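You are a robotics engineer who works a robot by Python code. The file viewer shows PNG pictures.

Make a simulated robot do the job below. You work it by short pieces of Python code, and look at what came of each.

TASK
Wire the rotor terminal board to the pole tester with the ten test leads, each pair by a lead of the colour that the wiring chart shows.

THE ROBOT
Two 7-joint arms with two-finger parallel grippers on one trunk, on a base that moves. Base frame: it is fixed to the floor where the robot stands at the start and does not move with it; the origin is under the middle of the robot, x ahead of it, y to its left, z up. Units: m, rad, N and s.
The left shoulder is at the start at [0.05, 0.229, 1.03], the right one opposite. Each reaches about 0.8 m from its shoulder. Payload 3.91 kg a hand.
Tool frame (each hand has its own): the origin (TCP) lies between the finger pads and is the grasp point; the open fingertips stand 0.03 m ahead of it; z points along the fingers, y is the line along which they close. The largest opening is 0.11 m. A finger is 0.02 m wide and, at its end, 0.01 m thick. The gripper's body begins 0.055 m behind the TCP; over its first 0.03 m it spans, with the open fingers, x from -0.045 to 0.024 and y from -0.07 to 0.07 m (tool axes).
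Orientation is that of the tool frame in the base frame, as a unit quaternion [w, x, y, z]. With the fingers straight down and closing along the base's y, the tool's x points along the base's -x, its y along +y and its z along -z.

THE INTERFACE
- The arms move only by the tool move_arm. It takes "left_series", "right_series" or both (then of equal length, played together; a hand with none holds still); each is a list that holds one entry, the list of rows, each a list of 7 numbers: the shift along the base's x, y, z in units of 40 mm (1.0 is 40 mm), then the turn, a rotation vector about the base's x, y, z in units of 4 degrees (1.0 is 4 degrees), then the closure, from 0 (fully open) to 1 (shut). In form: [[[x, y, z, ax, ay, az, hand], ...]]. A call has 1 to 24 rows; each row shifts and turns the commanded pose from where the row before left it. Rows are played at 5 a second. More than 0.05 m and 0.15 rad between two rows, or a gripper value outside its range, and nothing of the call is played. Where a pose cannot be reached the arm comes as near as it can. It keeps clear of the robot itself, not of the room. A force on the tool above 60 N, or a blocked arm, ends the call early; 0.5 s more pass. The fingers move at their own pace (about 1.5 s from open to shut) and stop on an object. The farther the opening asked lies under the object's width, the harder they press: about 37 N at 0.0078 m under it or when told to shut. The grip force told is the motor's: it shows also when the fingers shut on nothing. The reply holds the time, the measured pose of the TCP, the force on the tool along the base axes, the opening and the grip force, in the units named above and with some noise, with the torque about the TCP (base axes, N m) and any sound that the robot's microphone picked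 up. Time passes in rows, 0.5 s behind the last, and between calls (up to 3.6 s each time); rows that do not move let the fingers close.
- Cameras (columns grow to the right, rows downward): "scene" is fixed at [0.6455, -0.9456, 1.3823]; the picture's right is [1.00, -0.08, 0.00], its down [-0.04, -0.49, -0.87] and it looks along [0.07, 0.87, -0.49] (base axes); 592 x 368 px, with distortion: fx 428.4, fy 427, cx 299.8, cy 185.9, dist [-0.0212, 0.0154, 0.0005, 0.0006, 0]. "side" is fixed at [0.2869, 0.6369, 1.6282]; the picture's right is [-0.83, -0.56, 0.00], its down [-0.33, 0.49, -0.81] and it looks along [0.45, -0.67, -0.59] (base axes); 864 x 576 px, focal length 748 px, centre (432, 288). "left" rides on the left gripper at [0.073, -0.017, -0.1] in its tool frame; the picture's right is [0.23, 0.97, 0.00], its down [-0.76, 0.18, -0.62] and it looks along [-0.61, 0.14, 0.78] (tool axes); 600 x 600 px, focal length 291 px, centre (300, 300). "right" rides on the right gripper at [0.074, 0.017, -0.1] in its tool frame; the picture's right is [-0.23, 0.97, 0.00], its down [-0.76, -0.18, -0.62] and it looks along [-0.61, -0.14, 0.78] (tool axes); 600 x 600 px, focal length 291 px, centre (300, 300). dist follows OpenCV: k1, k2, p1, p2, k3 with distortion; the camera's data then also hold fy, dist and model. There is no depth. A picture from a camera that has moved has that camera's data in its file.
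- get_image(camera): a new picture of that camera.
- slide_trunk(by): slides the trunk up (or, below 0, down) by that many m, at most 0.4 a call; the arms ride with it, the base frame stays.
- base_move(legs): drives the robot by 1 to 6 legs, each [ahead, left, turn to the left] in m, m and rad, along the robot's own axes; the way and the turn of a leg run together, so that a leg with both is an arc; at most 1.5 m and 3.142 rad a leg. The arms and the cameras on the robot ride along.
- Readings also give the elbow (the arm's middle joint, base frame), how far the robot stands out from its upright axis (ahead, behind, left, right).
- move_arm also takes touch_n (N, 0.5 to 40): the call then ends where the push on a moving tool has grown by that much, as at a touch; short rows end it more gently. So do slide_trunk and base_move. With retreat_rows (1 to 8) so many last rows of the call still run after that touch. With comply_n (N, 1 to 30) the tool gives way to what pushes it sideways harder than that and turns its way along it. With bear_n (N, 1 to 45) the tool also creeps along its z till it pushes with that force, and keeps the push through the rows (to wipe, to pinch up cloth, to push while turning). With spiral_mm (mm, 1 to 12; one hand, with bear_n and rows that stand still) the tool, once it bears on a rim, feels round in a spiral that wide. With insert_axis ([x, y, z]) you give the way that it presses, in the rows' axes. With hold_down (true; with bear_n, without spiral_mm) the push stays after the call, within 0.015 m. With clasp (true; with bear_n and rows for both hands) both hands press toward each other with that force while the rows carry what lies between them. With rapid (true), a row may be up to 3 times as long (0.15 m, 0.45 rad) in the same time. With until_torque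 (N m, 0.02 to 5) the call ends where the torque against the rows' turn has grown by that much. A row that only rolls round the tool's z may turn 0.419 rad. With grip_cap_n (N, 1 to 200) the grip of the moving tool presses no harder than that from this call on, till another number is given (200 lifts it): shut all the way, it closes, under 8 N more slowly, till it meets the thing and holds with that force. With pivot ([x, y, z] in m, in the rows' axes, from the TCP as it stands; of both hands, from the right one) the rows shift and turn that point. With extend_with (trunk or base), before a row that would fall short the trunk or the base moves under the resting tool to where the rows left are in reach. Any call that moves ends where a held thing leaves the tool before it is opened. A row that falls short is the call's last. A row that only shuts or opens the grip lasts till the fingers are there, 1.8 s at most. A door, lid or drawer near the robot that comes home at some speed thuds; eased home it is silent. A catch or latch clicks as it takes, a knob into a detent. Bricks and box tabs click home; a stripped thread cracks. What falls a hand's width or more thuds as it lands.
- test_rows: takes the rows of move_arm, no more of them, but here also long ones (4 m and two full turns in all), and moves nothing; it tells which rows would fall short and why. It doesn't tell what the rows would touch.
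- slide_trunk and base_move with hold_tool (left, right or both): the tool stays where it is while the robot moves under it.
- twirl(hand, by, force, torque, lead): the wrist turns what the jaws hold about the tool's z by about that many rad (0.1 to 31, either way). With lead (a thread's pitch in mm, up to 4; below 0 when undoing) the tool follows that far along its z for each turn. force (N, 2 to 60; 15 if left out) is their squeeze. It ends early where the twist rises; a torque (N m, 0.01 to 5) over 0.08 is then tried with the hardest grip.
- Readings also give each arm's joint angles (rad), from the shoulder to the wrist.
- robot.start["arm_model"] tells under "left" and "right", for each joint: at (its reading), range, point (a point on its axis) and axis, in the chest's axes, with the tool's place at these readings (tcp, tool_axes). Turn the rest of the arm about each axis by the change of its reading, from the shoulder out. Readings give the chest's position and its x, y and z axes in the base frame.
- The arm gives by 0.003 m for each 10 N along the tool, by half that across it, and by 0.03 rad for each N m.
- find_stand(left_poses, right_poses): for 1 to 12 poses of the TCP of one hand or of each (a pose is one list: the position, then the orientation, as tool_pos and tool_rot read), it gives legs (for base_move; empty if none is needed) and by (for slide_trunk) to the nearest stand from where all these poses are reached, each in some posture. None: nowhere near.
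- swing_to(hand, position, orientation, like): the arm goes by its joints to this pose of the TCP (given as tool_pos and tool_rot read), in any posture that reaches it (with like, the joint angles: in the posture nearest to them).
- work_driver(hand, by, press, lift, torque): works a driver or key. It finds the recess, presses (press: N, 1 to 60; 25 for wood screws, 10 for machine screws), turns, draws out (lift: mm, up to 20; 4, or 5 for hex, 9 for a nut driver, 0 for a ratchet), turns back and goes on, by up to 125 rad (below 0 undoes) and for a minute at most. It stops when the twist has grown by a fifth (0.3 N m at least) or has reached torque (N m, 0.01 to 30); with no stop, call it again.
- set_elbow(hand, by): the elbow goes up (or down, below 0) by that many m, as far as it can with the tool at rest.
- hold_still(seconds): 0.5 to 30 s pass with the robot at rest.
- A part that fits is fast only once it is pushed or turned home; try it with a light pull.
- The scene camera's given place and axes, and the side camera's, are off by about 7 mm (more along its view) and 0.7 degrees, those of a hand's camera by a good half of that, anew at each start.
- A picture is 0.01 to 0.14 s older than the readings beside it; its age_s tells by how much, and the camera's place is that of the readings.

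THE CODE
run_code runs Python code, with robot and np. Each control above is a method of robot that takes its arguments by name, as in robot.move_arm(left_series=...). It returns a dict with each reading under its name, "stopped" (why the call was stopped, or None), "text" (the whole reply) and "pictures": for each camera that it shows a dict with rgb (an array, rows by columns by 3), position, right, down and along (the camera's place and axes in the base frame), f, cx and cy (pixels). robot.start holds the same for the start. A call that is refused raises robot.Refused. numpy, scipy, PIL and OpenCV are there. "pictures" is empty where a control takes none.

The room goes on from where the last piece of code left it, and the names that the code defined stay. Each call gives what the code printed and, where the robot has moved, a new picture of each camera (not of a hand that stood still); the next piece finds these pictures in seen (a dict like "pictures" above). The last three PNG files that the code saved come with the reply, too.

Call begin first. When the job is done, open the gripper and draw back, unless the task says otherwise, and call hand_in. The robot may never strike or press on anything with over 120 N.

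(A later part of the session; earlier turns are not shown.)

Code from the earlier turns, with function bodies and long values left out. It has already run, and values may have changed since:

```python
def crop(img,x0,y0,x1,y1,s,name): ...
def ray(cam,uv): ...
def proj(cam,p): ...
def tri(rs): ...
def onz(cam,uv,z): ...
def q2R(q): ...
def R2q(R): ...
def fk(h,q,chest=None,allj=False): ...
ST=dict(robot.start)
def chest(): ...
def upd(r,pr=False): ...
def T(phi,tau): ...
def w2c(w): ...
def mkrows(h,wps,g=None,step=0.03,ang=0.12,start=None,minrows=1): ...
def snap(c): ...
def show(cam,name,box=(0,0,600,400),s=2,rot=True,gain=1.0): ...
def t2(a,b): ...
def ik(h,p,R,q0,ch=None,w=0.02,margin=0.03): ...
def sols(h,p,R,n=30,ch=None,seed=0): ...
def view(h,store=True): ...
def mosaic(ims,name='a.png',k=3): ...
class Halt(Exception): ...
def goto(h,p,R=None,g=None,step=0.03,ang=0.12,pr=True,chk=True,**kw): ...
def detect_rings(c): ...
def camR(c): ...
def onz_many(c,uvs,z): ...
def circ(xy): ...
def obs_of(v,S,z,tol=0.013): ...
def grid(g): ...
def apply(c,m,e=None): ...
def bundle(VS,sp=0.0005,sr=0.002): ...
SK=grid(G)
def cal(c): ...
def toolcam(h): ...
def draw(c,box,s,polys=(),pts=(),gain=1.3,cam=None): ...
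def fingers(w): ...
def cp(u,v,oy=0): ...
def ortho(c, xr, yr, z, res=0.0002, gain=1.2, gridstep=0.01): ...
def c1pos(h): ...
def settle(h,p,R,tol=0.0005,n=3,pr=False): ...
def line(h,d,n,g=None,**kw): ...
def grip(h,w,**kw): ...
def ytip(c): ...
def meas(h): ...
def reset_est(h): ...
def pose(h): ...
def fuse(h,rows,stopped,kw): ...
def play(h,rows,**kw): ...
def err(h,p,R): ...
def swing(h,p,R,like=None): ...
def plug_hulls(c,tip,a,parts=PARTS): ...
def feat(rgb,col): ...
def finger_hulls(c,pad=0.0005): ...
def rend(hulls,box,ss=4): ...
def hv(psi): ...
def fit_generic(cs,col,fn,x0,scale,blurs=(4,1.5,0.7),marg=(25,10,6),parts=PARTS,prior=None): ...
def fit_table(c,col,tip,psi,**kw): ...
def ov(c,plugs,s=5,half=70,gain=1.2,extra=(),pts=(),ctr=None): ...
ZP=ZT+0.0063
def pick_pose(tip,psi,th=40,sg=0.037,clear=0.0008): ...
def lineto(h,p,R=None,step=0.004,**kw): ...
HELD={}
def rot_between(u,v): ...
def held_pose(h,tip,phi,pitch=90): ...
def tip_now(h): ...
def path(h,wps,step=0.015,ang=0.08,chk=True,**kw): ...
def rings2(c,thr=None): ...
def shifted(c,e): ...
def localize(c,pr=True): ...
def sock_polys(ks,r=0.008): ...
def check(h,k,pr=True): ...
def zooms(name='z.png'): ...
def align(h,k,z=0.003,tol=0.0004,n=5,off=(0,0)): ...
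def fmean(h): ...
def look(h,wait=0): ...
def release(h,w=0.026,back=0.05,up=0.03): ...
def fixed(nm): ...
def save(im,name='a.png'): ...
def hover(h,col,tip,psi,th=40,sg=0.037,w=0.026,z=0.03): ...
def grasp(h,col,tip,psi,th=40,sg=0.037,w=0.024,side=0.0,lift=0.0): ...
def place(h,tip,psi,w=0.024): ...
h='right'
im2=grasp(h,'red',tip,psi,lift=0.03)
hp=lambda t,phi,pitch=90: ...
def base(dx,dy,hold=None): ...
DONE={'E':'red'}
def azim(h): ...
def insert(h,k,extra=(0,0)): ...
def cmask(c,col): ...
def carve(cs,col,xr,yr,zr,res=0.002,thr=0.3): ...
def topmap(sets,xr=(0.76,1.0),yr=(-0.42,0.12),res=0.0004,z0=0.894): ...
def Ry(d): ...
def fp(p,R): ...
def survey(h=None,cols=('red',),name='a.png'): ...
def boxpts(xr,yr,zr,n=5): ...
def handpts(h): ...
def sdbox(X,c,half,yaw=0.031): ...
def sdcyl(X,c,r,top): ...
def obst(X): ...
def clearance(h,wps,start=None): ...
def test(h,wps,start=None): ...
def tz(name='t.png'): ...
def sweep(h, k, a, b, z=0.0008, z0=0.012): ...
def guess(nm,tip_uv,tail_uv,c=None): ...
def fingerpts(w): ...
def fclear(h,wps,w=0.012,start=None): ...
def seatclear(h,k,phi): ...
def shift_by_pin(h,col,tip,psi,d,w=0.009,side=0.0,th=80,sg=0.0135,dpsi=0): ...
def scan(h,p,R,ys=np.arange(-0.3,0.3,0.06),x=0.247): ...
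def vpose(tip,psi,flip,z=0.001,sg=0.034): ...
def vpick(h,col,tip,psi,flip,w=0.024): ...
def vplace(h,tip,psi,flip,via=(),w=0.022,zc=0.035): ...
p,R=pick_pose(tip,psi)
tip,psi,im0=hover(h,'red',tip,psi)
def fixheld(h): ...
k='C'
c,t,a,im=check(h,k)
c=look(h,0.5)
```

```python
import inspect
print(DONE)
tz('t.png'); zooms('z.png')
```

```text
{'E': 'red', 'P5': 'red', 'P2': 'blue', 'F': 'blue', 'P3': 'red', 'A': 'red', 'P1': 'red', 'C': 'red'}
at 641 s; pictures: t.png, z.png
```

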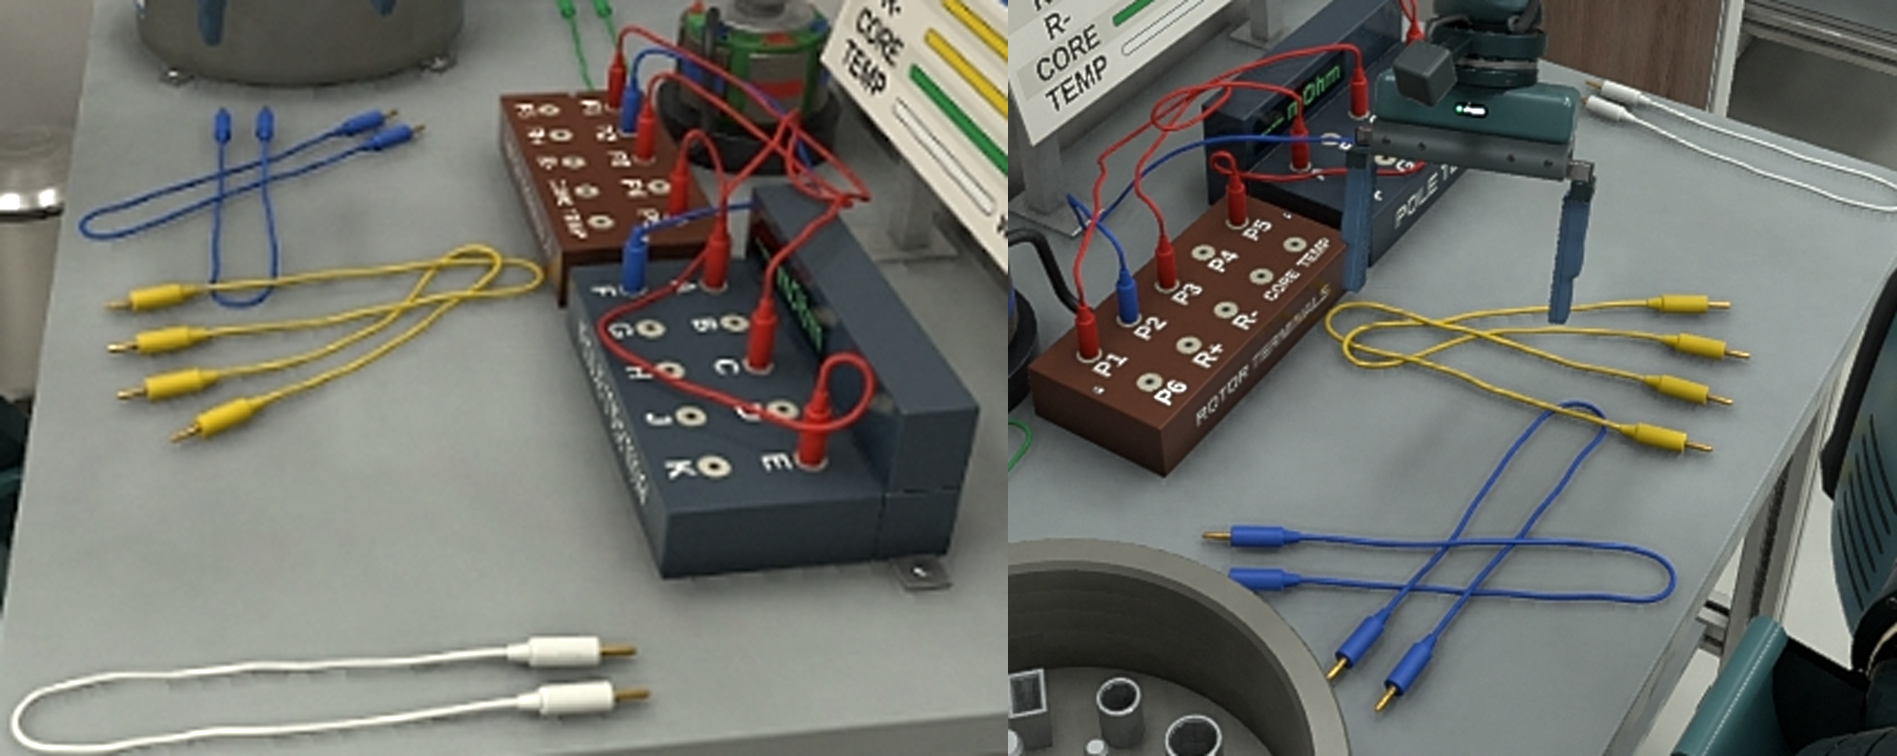

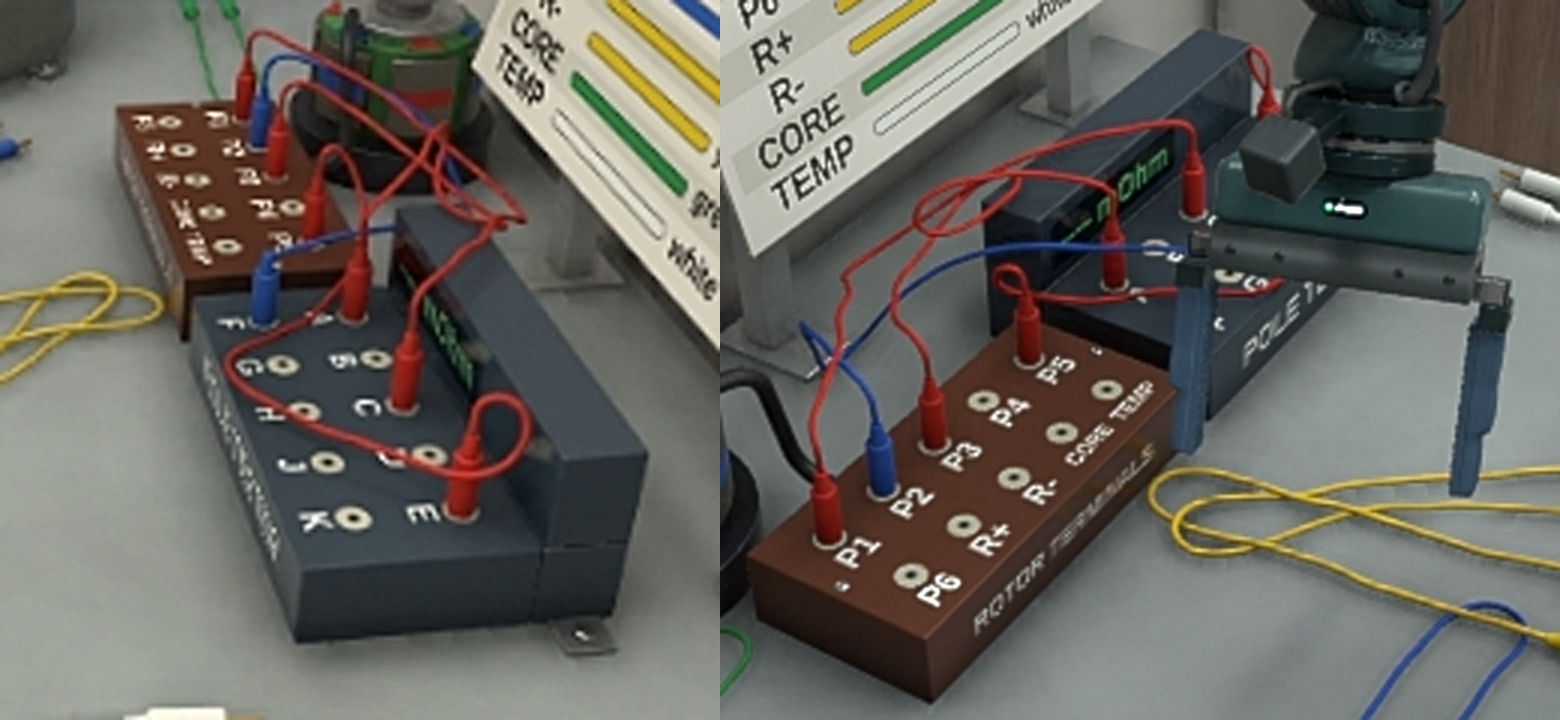

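```python
h='right'
tip,psi=(0.755,0.119),32
p,R=pick_pose(tip,psi)
p2,R2=pick_pose((0.66,0.20),55); p3,R3=pick_pose((0.54,0.235),85)
print(test(h,[(p+[0,0,0.09],R),(p,R),(p+[0,0,0.06],R),(p2+[0,-0.03,0.06],R2),(p3+[0,0,0.04],R3),(p3,R3)]))
path(h,[(p+[0,0,0.08],R)],step=0.03,ang=0.12)
tip,psi,im=hover(h,'blue',tip,psi); save(im,'i.png'); tz()
```

```text
every row is in reach
right at [0.7089 0.0903 0.958 ] q [1.646, 0.415, -1.902, 2.065, -2.583, 1.016, 1.51] F [1.2, -0.1, -0.6] w 0.11
plug [0.7555 0.118  0.8558] 32.5 q 0.04
at 646 s; pictures: scene, right, side, i.png, t.png
```

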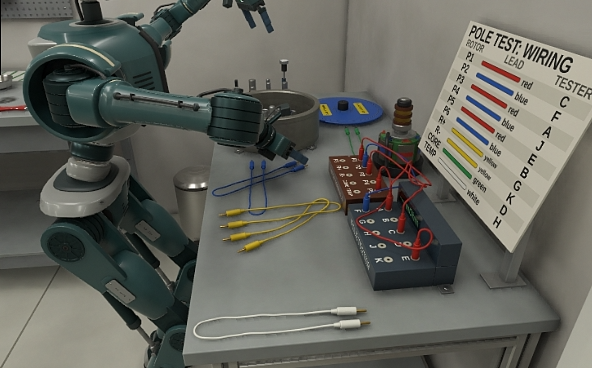

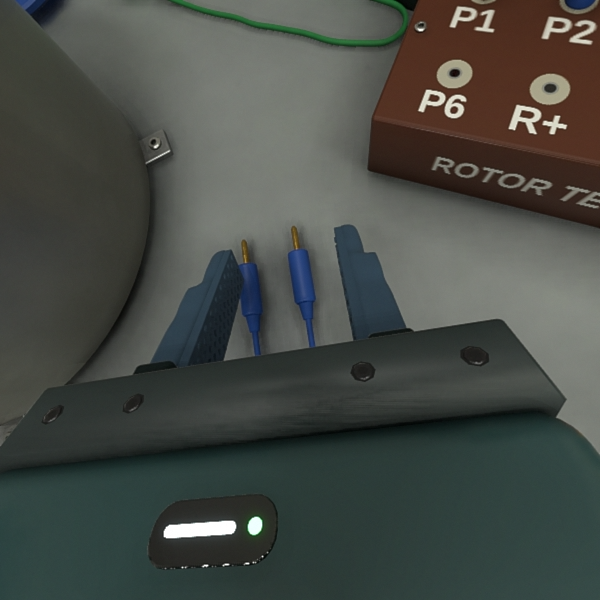

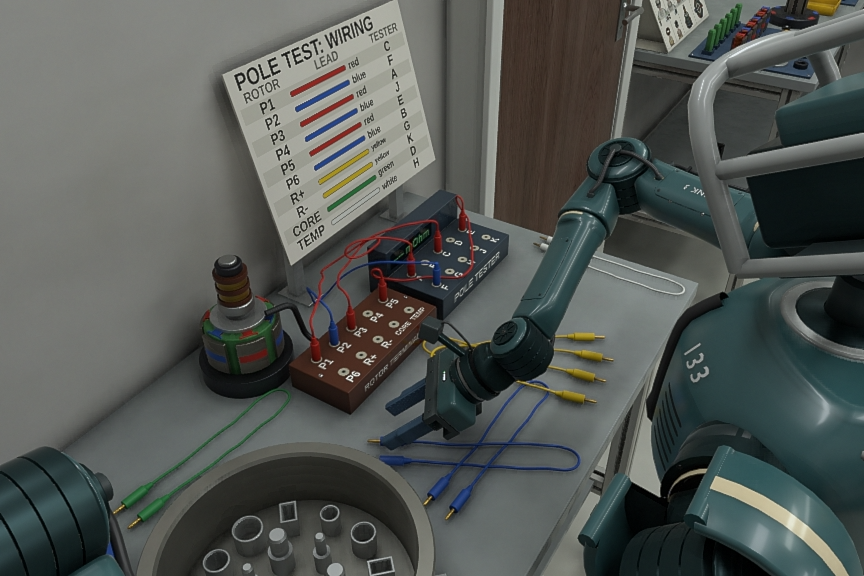

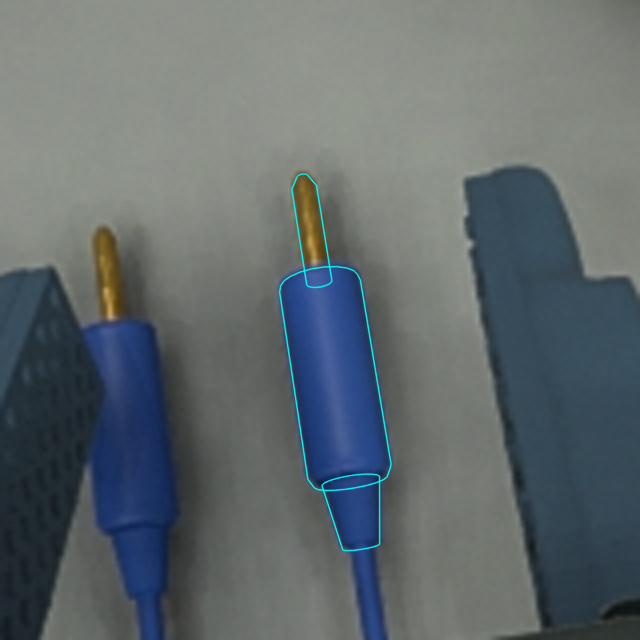

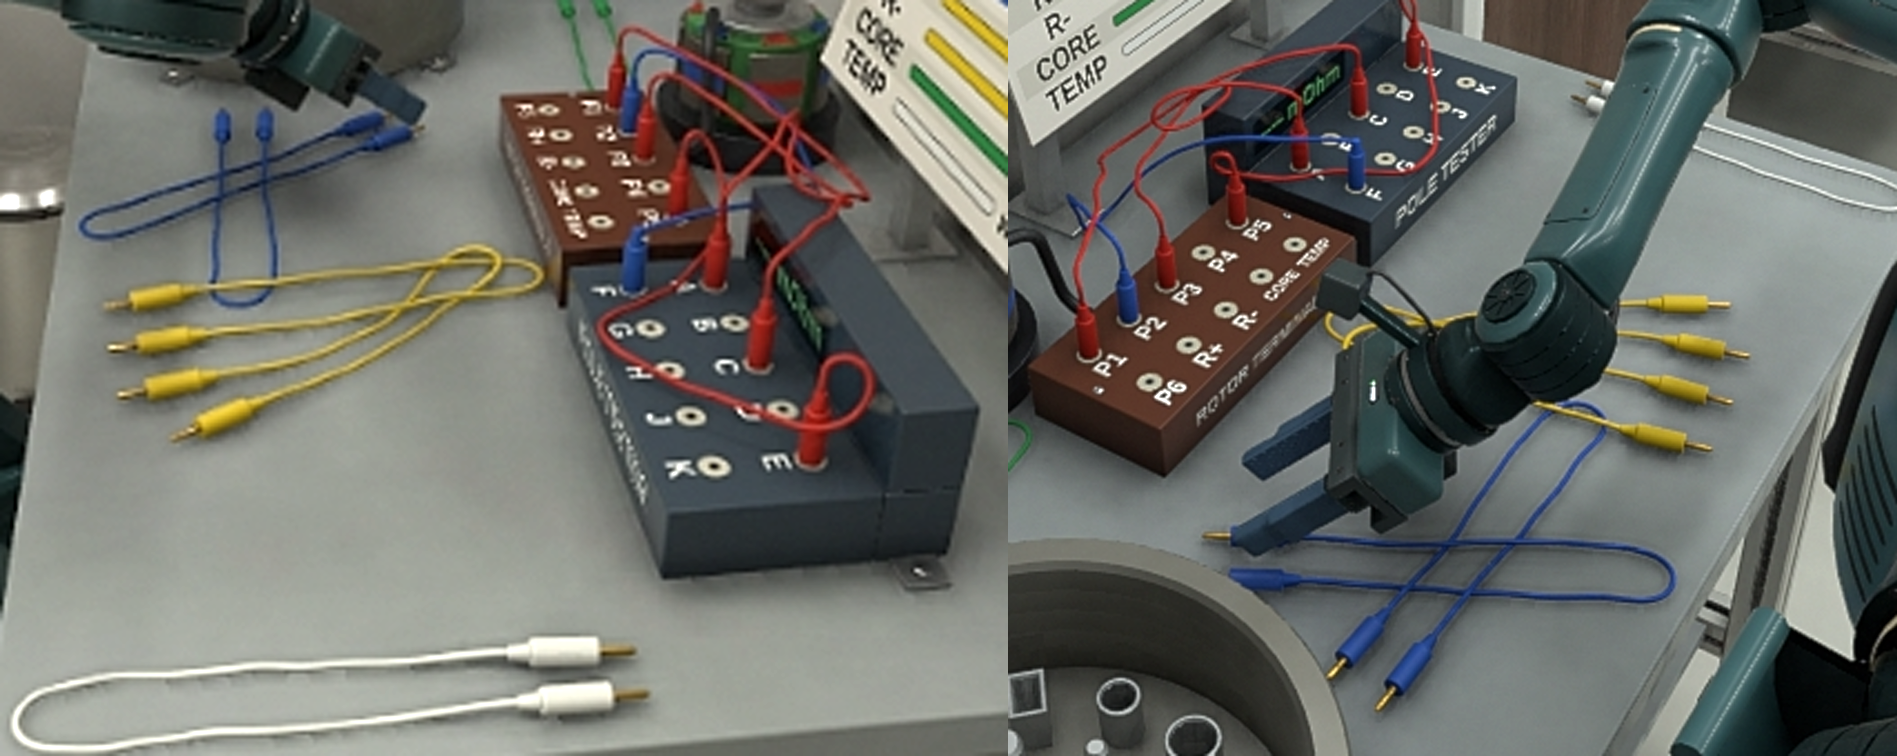

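```python
im=grasp(h,'blue',tip,psi,lift=0.04); save(im,'i.png'); fixheld(h)
path(h,[hp([0.68,0.165,ZP+0.05],50-180,0),hp([0.60,0.195,ZP+0.05],68-180,0),hp([0.54,0.235,ZP+0.035],85-180,0)],step=0.01,ang=0.06)
tz()
```

```text
held {'tip': array([0.0185, 0.0003, 0.0555]), 'a': array([0.6429, 0.0055, 0.7659]), 'col': 'blue'} w 0.0117 q 0.019 c1 height 0.8 F [-0.7, -1.1, 0.1]
right at [0.5343 0.1795 0.9128] q [1.548, 0.284, -1.988, 2.159, -2.545, 0.529, 0.935] F [-0.3, -0.4, 0.6] w 0.0117
at 657 s; pictures: scene, right, side, i.png, t.png
```

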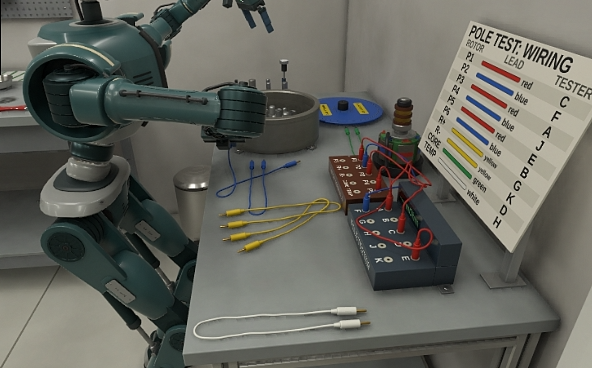

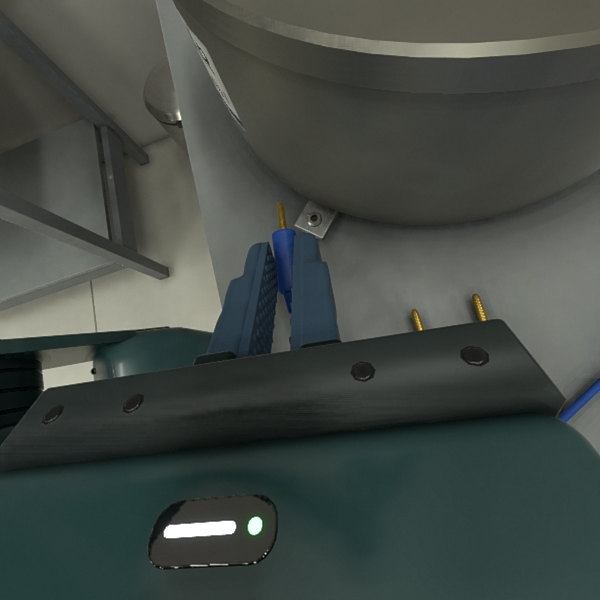

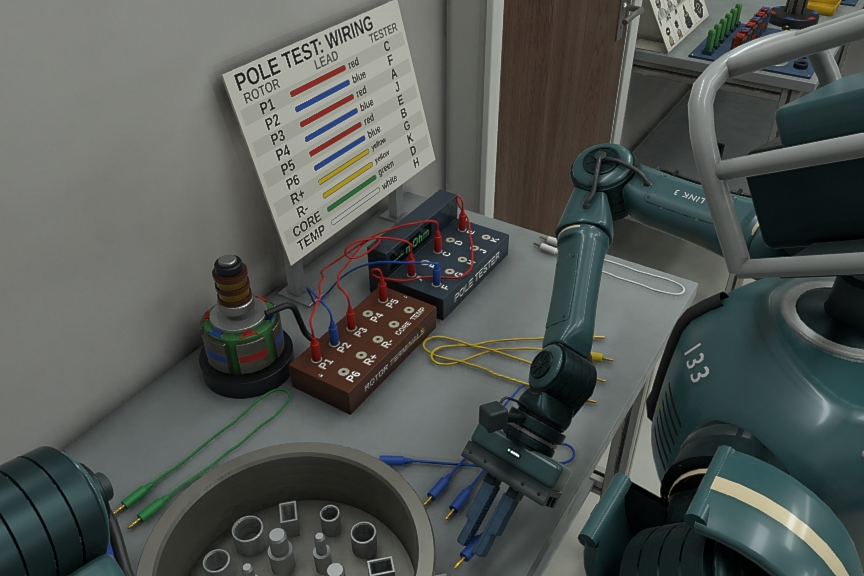

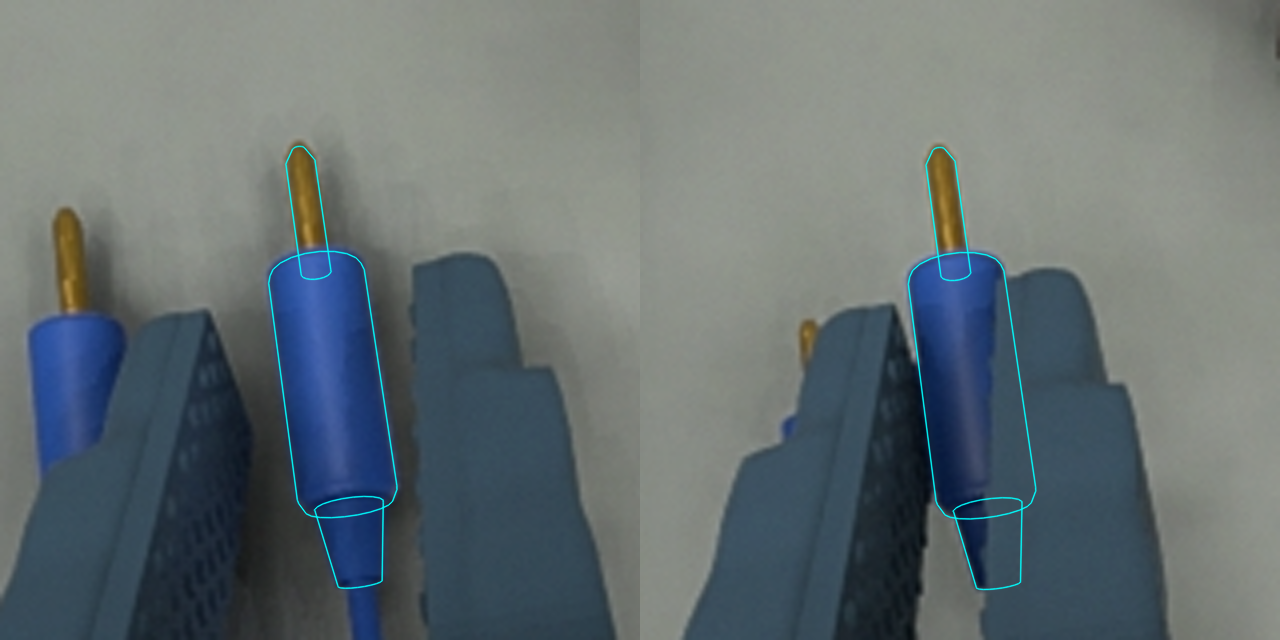

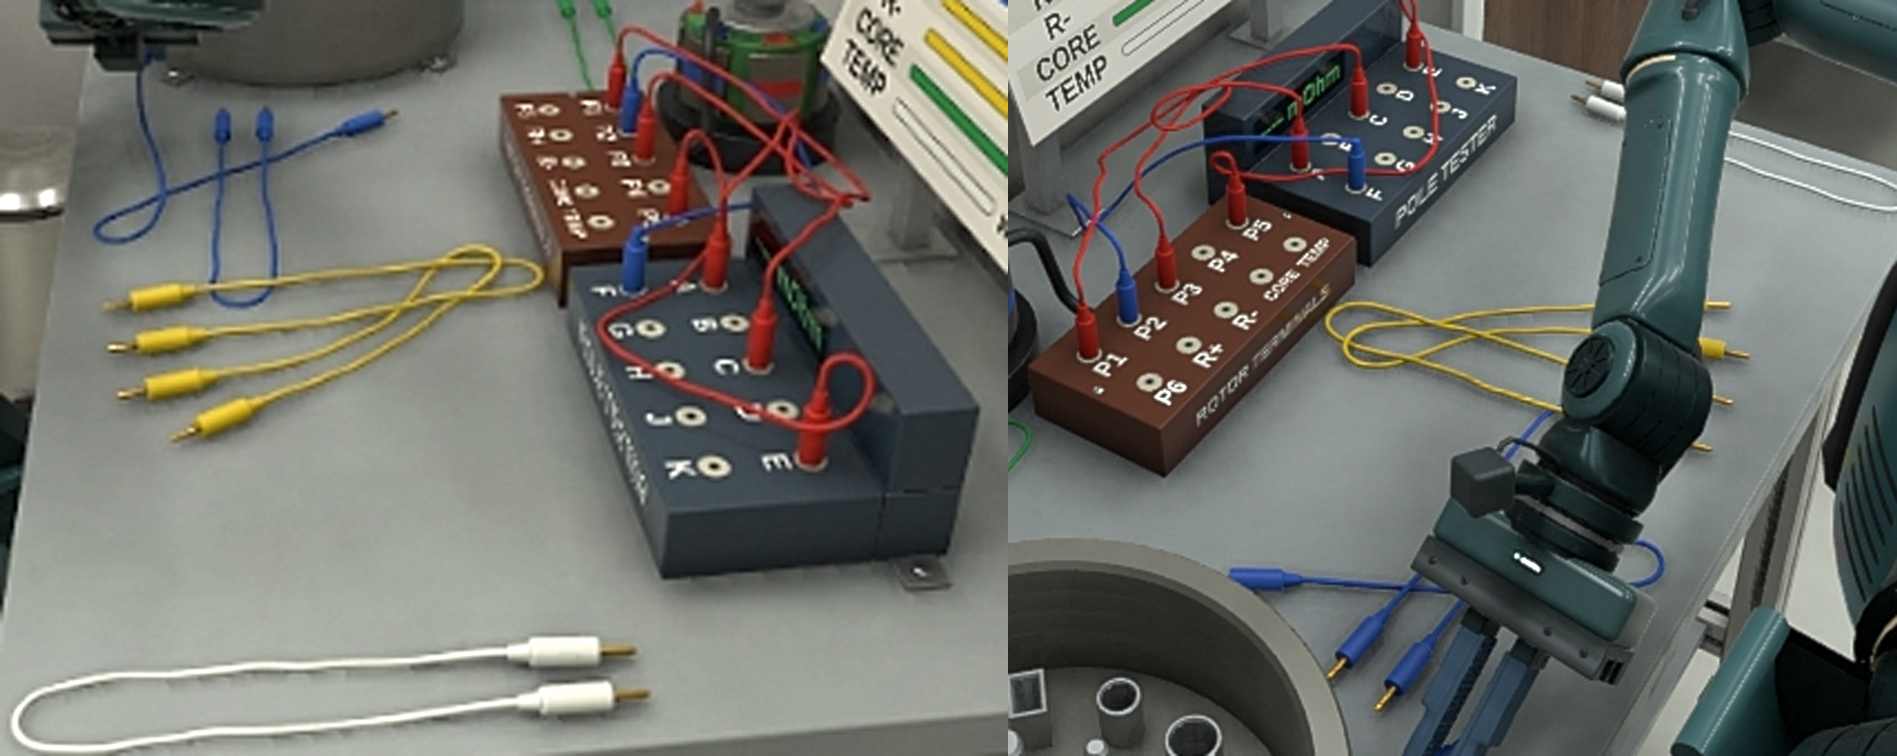

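```python
place(h,(0.542,0.218),90,w=0.022); upd(robot.hold_still(seconds=1.0))
c=look(h); print(fit_table(c,'blue',(0.542,0.218),90))
line(h,[0,0,0.05],8)
tip,psi,im=hover(h,'blue',(0.631,0.165),90); save(im,'i.png'); tz()
```

```text
right at [0.542  0.1639 0.8897] q [1.566, 0.325, -2.072, 2.105, -2.478, 0.354, 0.773] F [0.6, 0.4, -0.3] w 0.0117
(array([0.5338, 0.2187, 0.8558]), np.float64(102.9750157184439), 0.01124268863350153)
plug [0.6305 0.1638 0.8558] 88.3 q 0.043
at 665 s; pictures: scene, right, side, i.png, t.png
```

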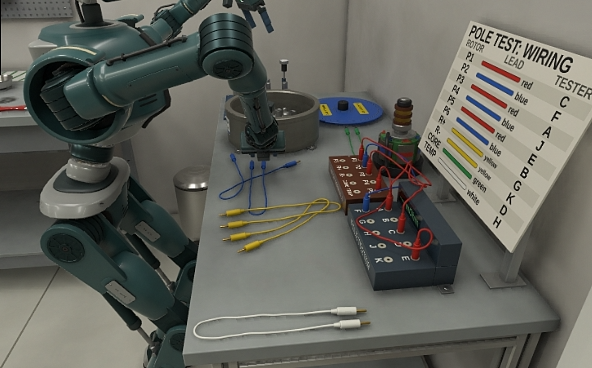

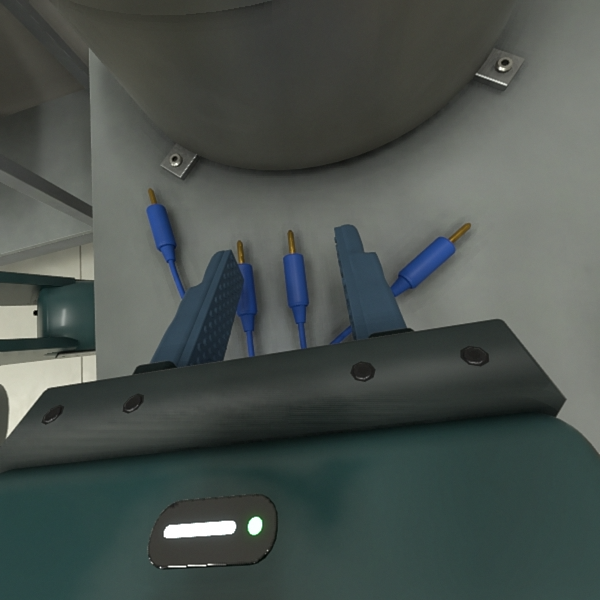

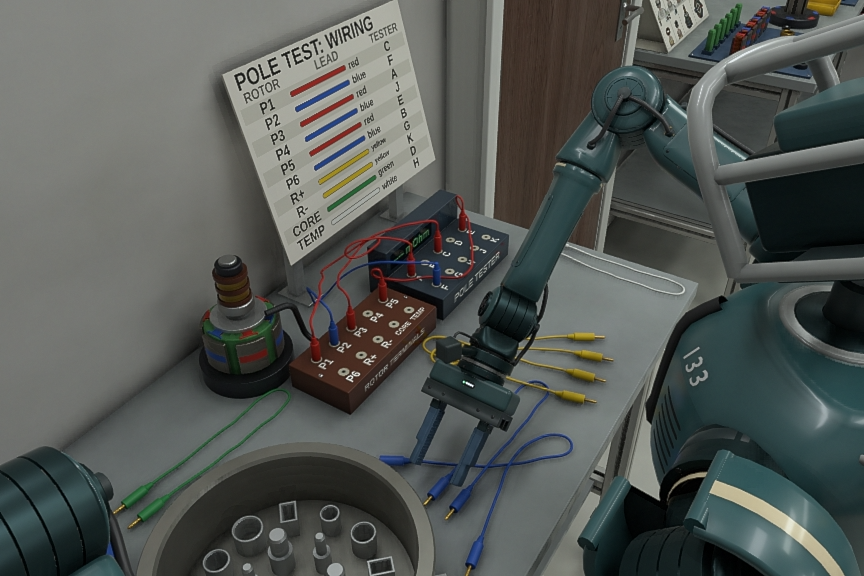

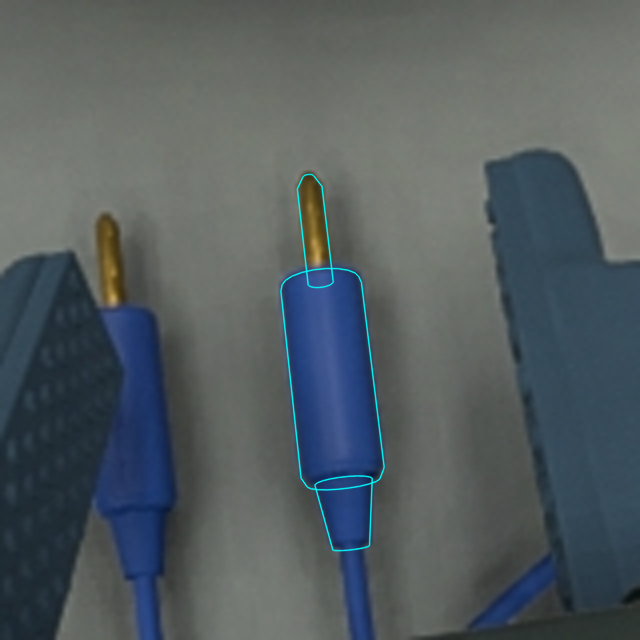

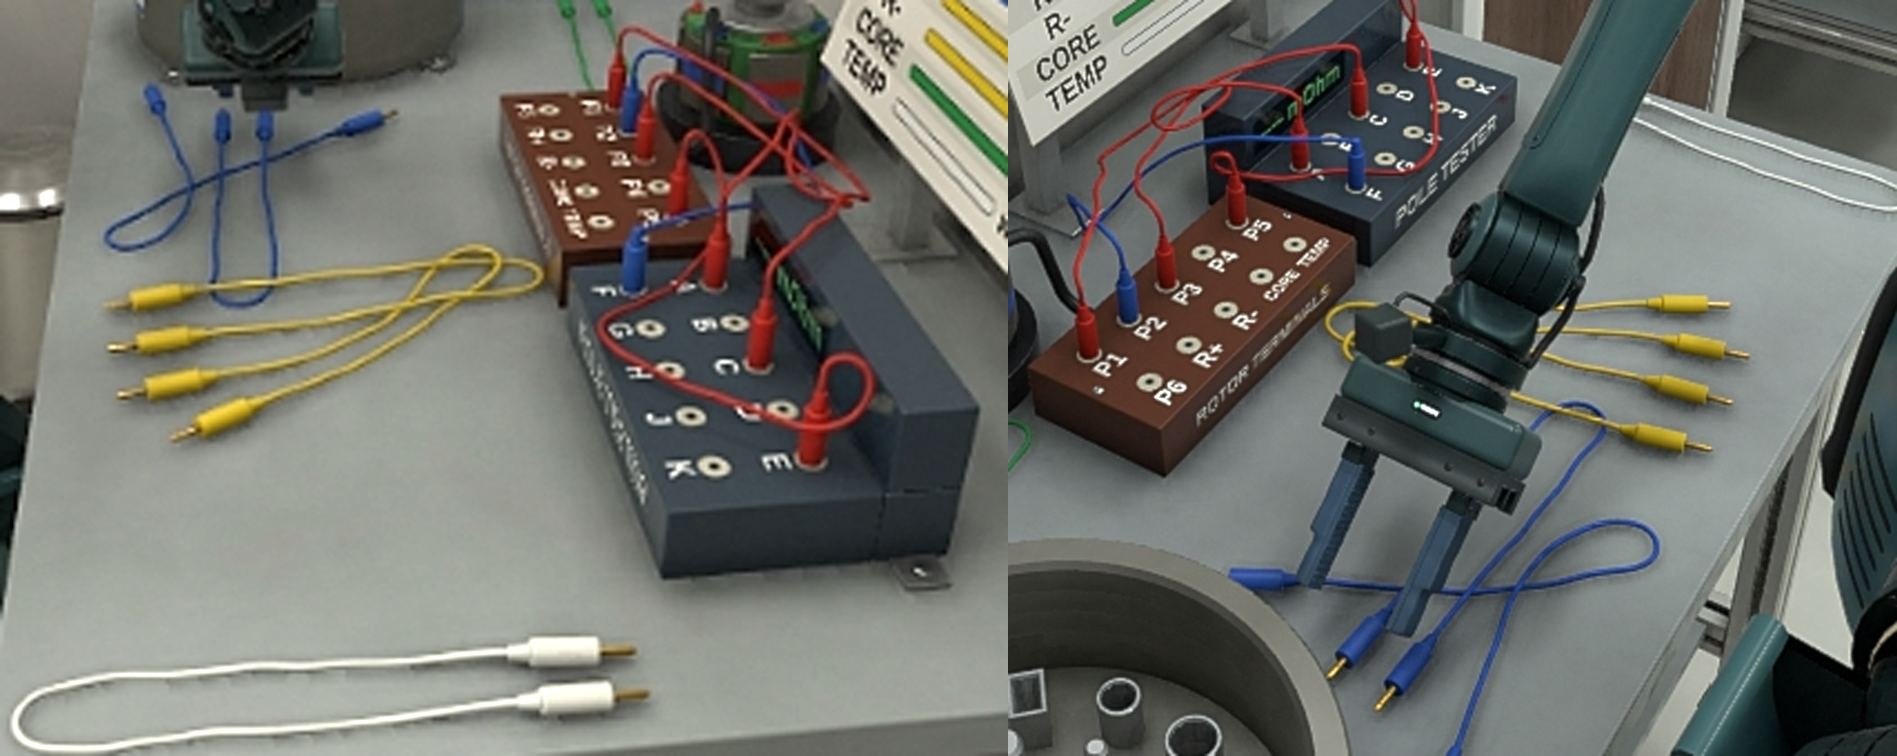

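```python
im=grasp(h,'blue',tip,psi,lift=0.05); fixheld(h)
k='P6'
for ph in (-25,-15,-5): print(ph,seatclear(h,k,ph),test(h,[hp(SK[k]+[0,0,0.012],ph),hp(SK[k]+[0,0,-0.018],ph)])[-60:])
path(h,[hp([0.68,0.13,0.96],-80,25),hp([0.75,0.08,0.96],-50,65),hp([0.81,0.06,0.94],-15,90),hp(SK[k]+[0,0,0.012],-15)],step=0.012)
c,t,a,im2=check(h,k); save(np.hstack([im[:,640:],im2[:640]]),'i.png'); tz()
```

```text
held {'tip': array([0.0189, 0.    , 0.0558]), 'a': array([ 0.6428, -0.001 ,  0.7661]), 'col': 'blue'} w 0.0113 q 0.017 c1 height 0.8 F [-0.9, 0.3, -0.1]
-25 ((0.0327, 'P1', 0), (0.031, 'pot', 0)) he robot looks for a place from which the rows are in reach)
-15 ((0.0359, 'P1', 0), (0.0577, 'pot', 0)) he robot looks for a place from which the rows are in reach)
-5 ((0.0382, 'P1', 0), (0.076, 'board', 0)) he robot looks for a place from which the rows are in reach)
Traceback (most recent call last):
  File "code77", line 4, in <module>
    path(h,[hp([0.68,0.13,0.96],-80,25),hp([0.75,0.08,0.96],-50,65),hp([0.81,0.06,0.94],-15,90),hp(SK[k]+[0,0,0.012],-15)],step=0.012)
    ~~~~^^^^^^^^^^^^^^^^^^^^^^^^^^^^^^^^^^^^^^^^^^^^^^^^^^^^^^^^^^^^^^^^^^^^^^^^^^^^^^^^^^^^^^^^^^^^^^^^^^^^^^^^^^^^^^^^^^^^^^^^^^^^^^
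  File "code22", line 17, in path
    if 'every row is in reach' not in t: raise Halt(t)
                                         ^^^^^^^^^^^^^
Halt: right hand would fall short: row 3, 4, 5, 6, 7, 8, 9, 10, 11, 12, 13, 14, 15, 16 (row 3: joint 3, 5 at its end (1 is at the shoulder); short by 0.012 m and 0.07 rad; another posture of the arm reaches the last pose; with extend_with the robot looks for a place from which the rows are in reach)
at 672 s; pictures: scene, right, side
```

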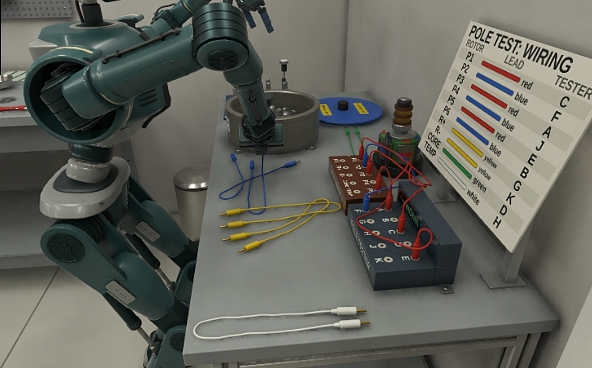

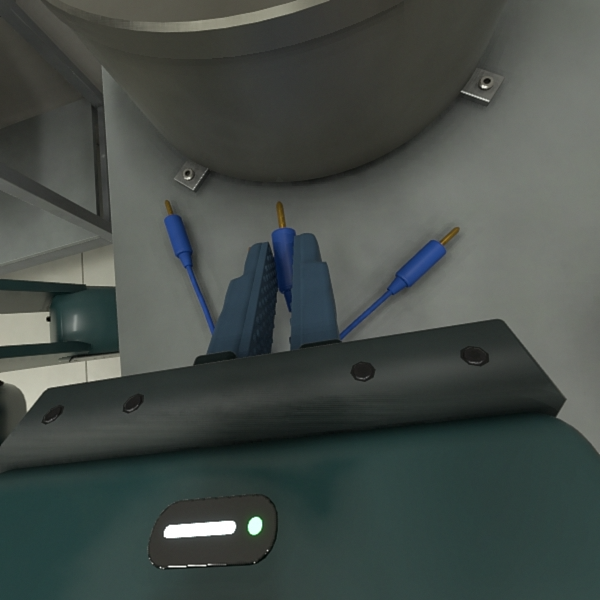

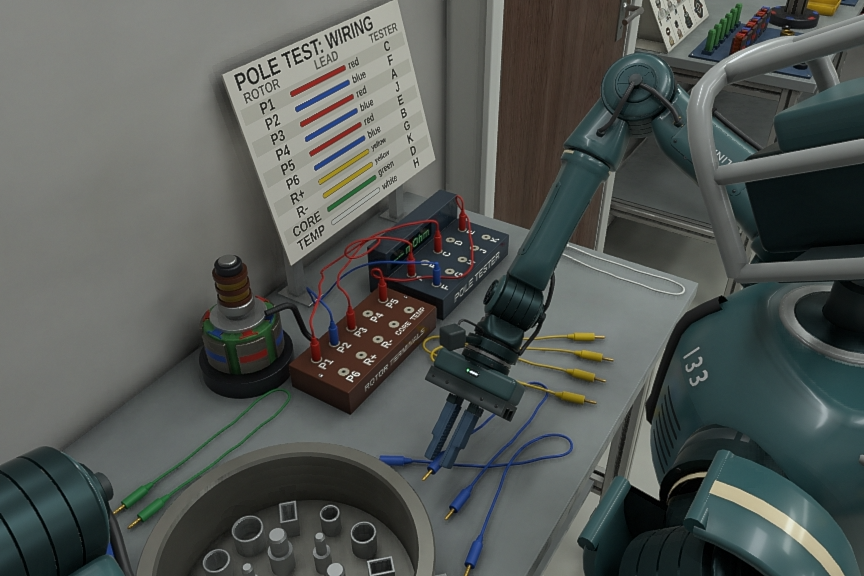

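```python
print(ST[h+'_joint angles'],ST[h+'_elbow'] if h+'_elbow' in ST else [k for k in ST])
am=robot.start['arm_model']['right']; print([j['range'] for j in am['joints']] if 'joints' in am else am.keys())
for s in sols(h,*pose(h),20): print(round(s[0],2),s[1].round(2))
```

```text
[2.018, 0.279, -2.447, 1.986, -2.056, -0.152, 0.593] [0.5747, -0.239, 1.2653]
dict_keys(['at', 'range', 'point', 'axis', 'slides', 'tcp', 'tool_axes'])
0.53 [ 0.86  0.52 -1.1   1.98 -1.83  1.02 -0.35]
0.53 [ 0.95  0.55 -1.2   1.98 -1.79  0.94 -0.33]
0.41 [ 0.4   0.09 -0.52  1.98  0.97 -1.6   2.52]
0.38 [ 1.81  0.46 -2.18  1.98 -1.14  0.17 -0.48]
0.24 [ 0.31 -0.1  -0.37  1.98 -2.32  1.77 -0.76]
0.2 [ 0.29 -0.15 -0.34  1.98  0.78 -1.81  2.34]
0.19 [ 1.96  0.34 -2.37  1.98  0.54  0.09 -2.05]
0.12 [ 2.02  0.28 -2.44  1.98  1.07  0.15 -2.53]
0.06 [ 1.91  0.38 -2.31  1.98  2.8  -0.08  1.93]
0.05 [ 0.23 -0.35 -0.21  1.98 -2.55  1.95 -0.97]
0.03 [ 2.09  0.19 -2.54  1.98  1.34  0.26 -2.74]
0.03 [ 0.23 -0.37 -0.2   1.98 -2.57  1.96 -0.99]
0.03 [ 0.23 -0.37 -0.2   1.98  0.57 -1.96  2.15]
at 672 s; pictures: none, as the robot has not moved
```

```python
r=upd(robot.set_elbow(hand=h,by=-0.12)); print(r['text'][:400]); print(ST[h+'_joint angles'],ST[h+'_elbow'],meas(h)[0],pose(h)[0])
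W=[hp([0.68,0.13,0.96],-80,25),hp([0.75,0.08,0.96],-50,65),hp([0.81,0.06,0.94],-15,90),hp(SK[k]+[0,0,0.012],-15)]
print(test(h,W))
```

```text
t: 673.2
left_tool_pos: [0.6275, 0.6129, 1.1689]
left_tool_rot: [0.209, -0.253, 0.943, 0.056]
left_force: [0.8, -0.1, -0.4]
left_ft_torque: [0.01, 0.03, 0.02]
left_gripper_width: 0.1098
left_grip_force: 0.0
left_joint angles: [2.304, 1.548, -1.665, 1.71, -1.744, 1.85, -2.55]
left_elbow: [0.3168, 0.6019, 1.1637]
right_tool_pos: [0.6274, 0.1096, 0.9275]
right_tool_rot: [-0.295, 0.648, 0.634, 0.303]

[1.963, 0.34, -2.37, 1.988, -2.606, -0.087, 1.096] [0.5771, -0.2539, 1.2506] [0.6274 0.1096 0.9275] [0.6287 0.1097 0.9273]
right hand would fall short: row 3, 4, 5, 6, 7, 8, 9, 10, 11, 12, 13, 14, 15, 16 (row 3: joint 3, 5 at its end (1 is at the shoulder); short by 0.012 m and 0.07 rad; another posture of the arm reaches the last pose; with extend_with the robot looks for a place from which the rows are in reach)
at 673 s; pictures: scene, side
```

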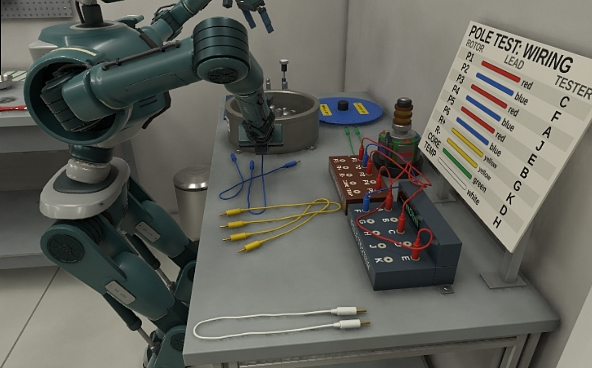

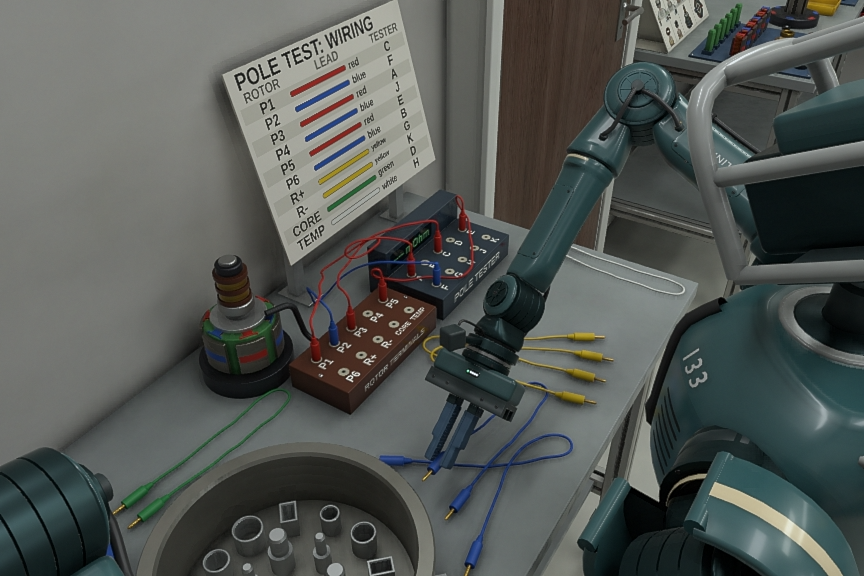

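```python
def jpath(h,q1,n=11):
    q0=np.array(ST[h+'_joint angles']); out=[]
    for s in np.linspace(0,1,n):
        o=fk(h,q0+s*(q1-q0),chest()); out.append((o[0],o[1]))
    return out
pt,Rt=hp([0.66,0.12,0.96],-95,20)
q1,e=ik(h,pt,Rt,np.array([1.6,0.45,-1.95,2.0,-2.0,0.5,0.4]),None); print(q1.round(2),e)
J=jpath(h,q1)
for p_,R_ in J: print((p_+R_@HELD[h]['tip']).round(3),(R_@HELD[h]['a']).round(2))
print(clearance(h,J))
```

```text
[ 1.92  0.5  -1.92  1.92 -1.24  0.79 -0.19] 0.00010588634914553872
[0.628 0.164 0.906] [0.02 1.   0.  ]
[0.653 0.169 0.917] [0.09 1.   0.01]
[0.674 0.169 0.927] [0.15 0.99 0.  ]
[0.692 0.165 0.933] [ 0.21  0.98 -0.02]
[0.704 0.159 0.938] [ 0.25  0.97 -0.06]
[0.711 0.152 0.941] [ 0.27  0.96 -0.1 ]
[0.712 0.144 0.943] [ 0.28  0.95 -0.16]
[0.707 0.137 0.945] [ 0.27  0.94 -0.21]
[0.696 0.13  0.947] [ 0.23  0.94 -0.27]
[0.681 0.124 0.952] [ 0.17  0.94 -0.31]
[0.66 0.12 0.96] [ 0.08  0.94 -0.34]
(0.0781, 'table', 0)
at 673 s; pictures: none, as the robot has not moved
```

```python
r=swing(h,pt,Rt,like=q1.tolist()); print(ST[h+'_joint angles'],ST[h+'_gripper_width'],meas(h)[0],pt)
W=[hp([0.75,0.08,0.96],-50,65),hp([0.81,0.06,0.94],-15,90),hp(SK[k]+[0,0,0.012],-15)]
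path(h,W,step=0.012)
c,t,a,im2=check(h,k); save(im2,'i.png'); tz()
```

```text
Traceback (most recent call last):
  File "code81", line 1, in <module>
    r=swing(h,pt,Rt,like=q1.tolist()); print(ST[h+'_joint angles'],ST[h+'_gripper_width'],meas(h)[0],pt)
  File "code19", line 43, in swing
    r=_sw(h,p,R,like); reset_est(h); return r
  File "code11", line 15, in swing
    r=upd(robot.swing_to(hand=h,position=[float(x) for x in p],orientation=R2q(R),**kw))
          ~~~~~~~~~~~~~~^^^^^^^^^^^^^^^^^^^^^^^^^^^^^^^^^^^^^^^^^^^^^^^^^^^^^^^^^^^^^^^
Refused: it found no way there; nothing moved
at 673 s; pictures: scene, side
```

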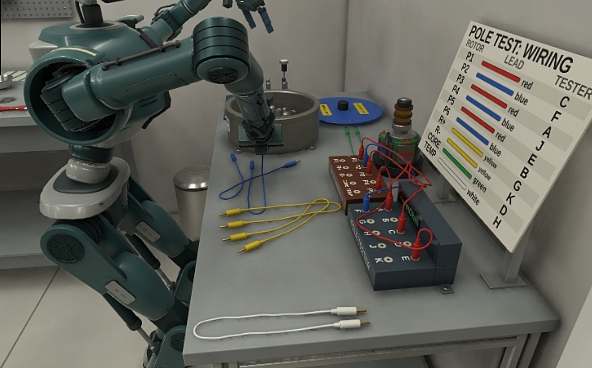

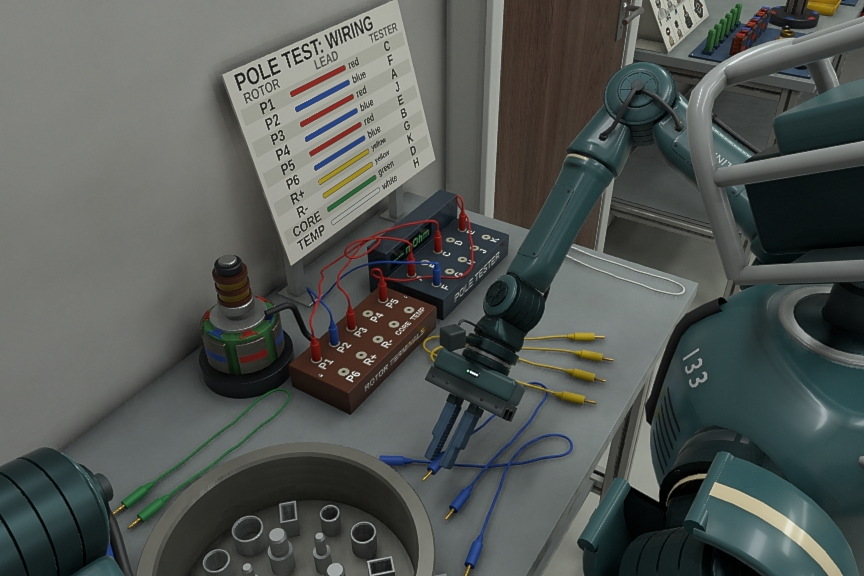

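```python
q0=np.array(ST[h+'_joint angles']); 
W=[hp([0.75,0.08,0.96],-50,65),hp([0.81,0.06,0.94],-15,90),hp(SK[k]+[0,0,0.012],-15)]
for dq in ([0,0,0,0,0,0.5,0],[-0.1,0.05,0.2,0,0.2,0.55,-0.2],[0,0.1,0.2,0,0.3,0.55,-0.3]):
    J=jpath(h,q0+np.array(dq),6)
    print(dq)
    for p_,R_ in J: print('  ',(p_+R_@HELD[h]['tip']).round(3),(R_@HELD[h]['a']).round(2),R_[:,1].round(2))
    print(clearance(h,J), test(h,J[1:]+W)[:200])
```

```text
[0, 0, 0, 0, 0, 0.5, 0]
   [0.628 0.164 0.906] [0.02 1.   0.  ] [ 1.   -0.02  0.  ]
   [0.65  0.156 0.897] [ 0.09  1.   -0.04] [ 0.99 -0.09  0.06]
   [0.671 0.147 0.89 ] [ 0.16  0.98 -0.08] [ 0.98 -0.15  0.12]
   [0.692 0.135 0.885] [ 0.23  0.97 -0.12] [ 0.96 -0.21  0.18]
   [0.713 0.122 0.882] [ 0.31  0.94 -0.15] [ 0.93 -0.26  0.25]
   [0.733 0.107 0.881] [ 0.38  0.91 -0.17] [ 0.9  -0.31  0.31]
(0.0515, 'table', 5) every row is in reach
[-0.1, 0.05, 0.2, 0, 0.2, 0.55, -0.2]
   [0.628 0.164 0.906] [0.02 1.   0.  ] [ 1.   -0.02  0.  ]
   [0.649 0.167 0.907] [ 0.09  1.   -0.01] [ 0.99 -0.09  0.06]
   [0.668 0.166 0.907] [ 0.16  0.99 -0.03] [ 0.98 -0.16  0.11]
   [0.687 0.162 0.908] [ 0.23  0.97 -0.05] [ 0.96 -0.22  0.15]
   [0.703 0.155 0.908] [ 0.3   0.95 -0.07] [ 0.94 -0.28  0.19]
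   [0.718 0.146 0.908] [ 0.37  0.93 -0.1 ] [ 0.91 -0.34  0.23]
(0.0757, 'table', 3) every row is in reach
[0, 0.1, 0.2, 0, 0.3, 0.55, -0.3]
   [0.628 0.164 0.906] [0.02 1.   0.  ] [ 1.   -0.02  0.  ]
   [0.656 0.164 0.915] [ 0.1   0.99 -0.  ] [ 0.99 -0.1   0.07]
   [0.683 0.16  0.924] [ 0.18  0.98 -0.02] [ 0.97 -0.18  0.14]
   [0.707 0.152 0.933] [ 0.26  0.97 -0.03] [ 0.95 -0.25  0.2 ]
   [0.729 0.14  0.941] [ 0.33  0.94 -0.06] [ 0.92 -0.31  0.26]
   [0.747 0.126 0.949] [ 0.4   0.91 -0.09] [ 0.88 -0.36  0.3 ]
(0.0781, 'table', 0) every row is in reach
at 673 s; pictures: scene, side
```

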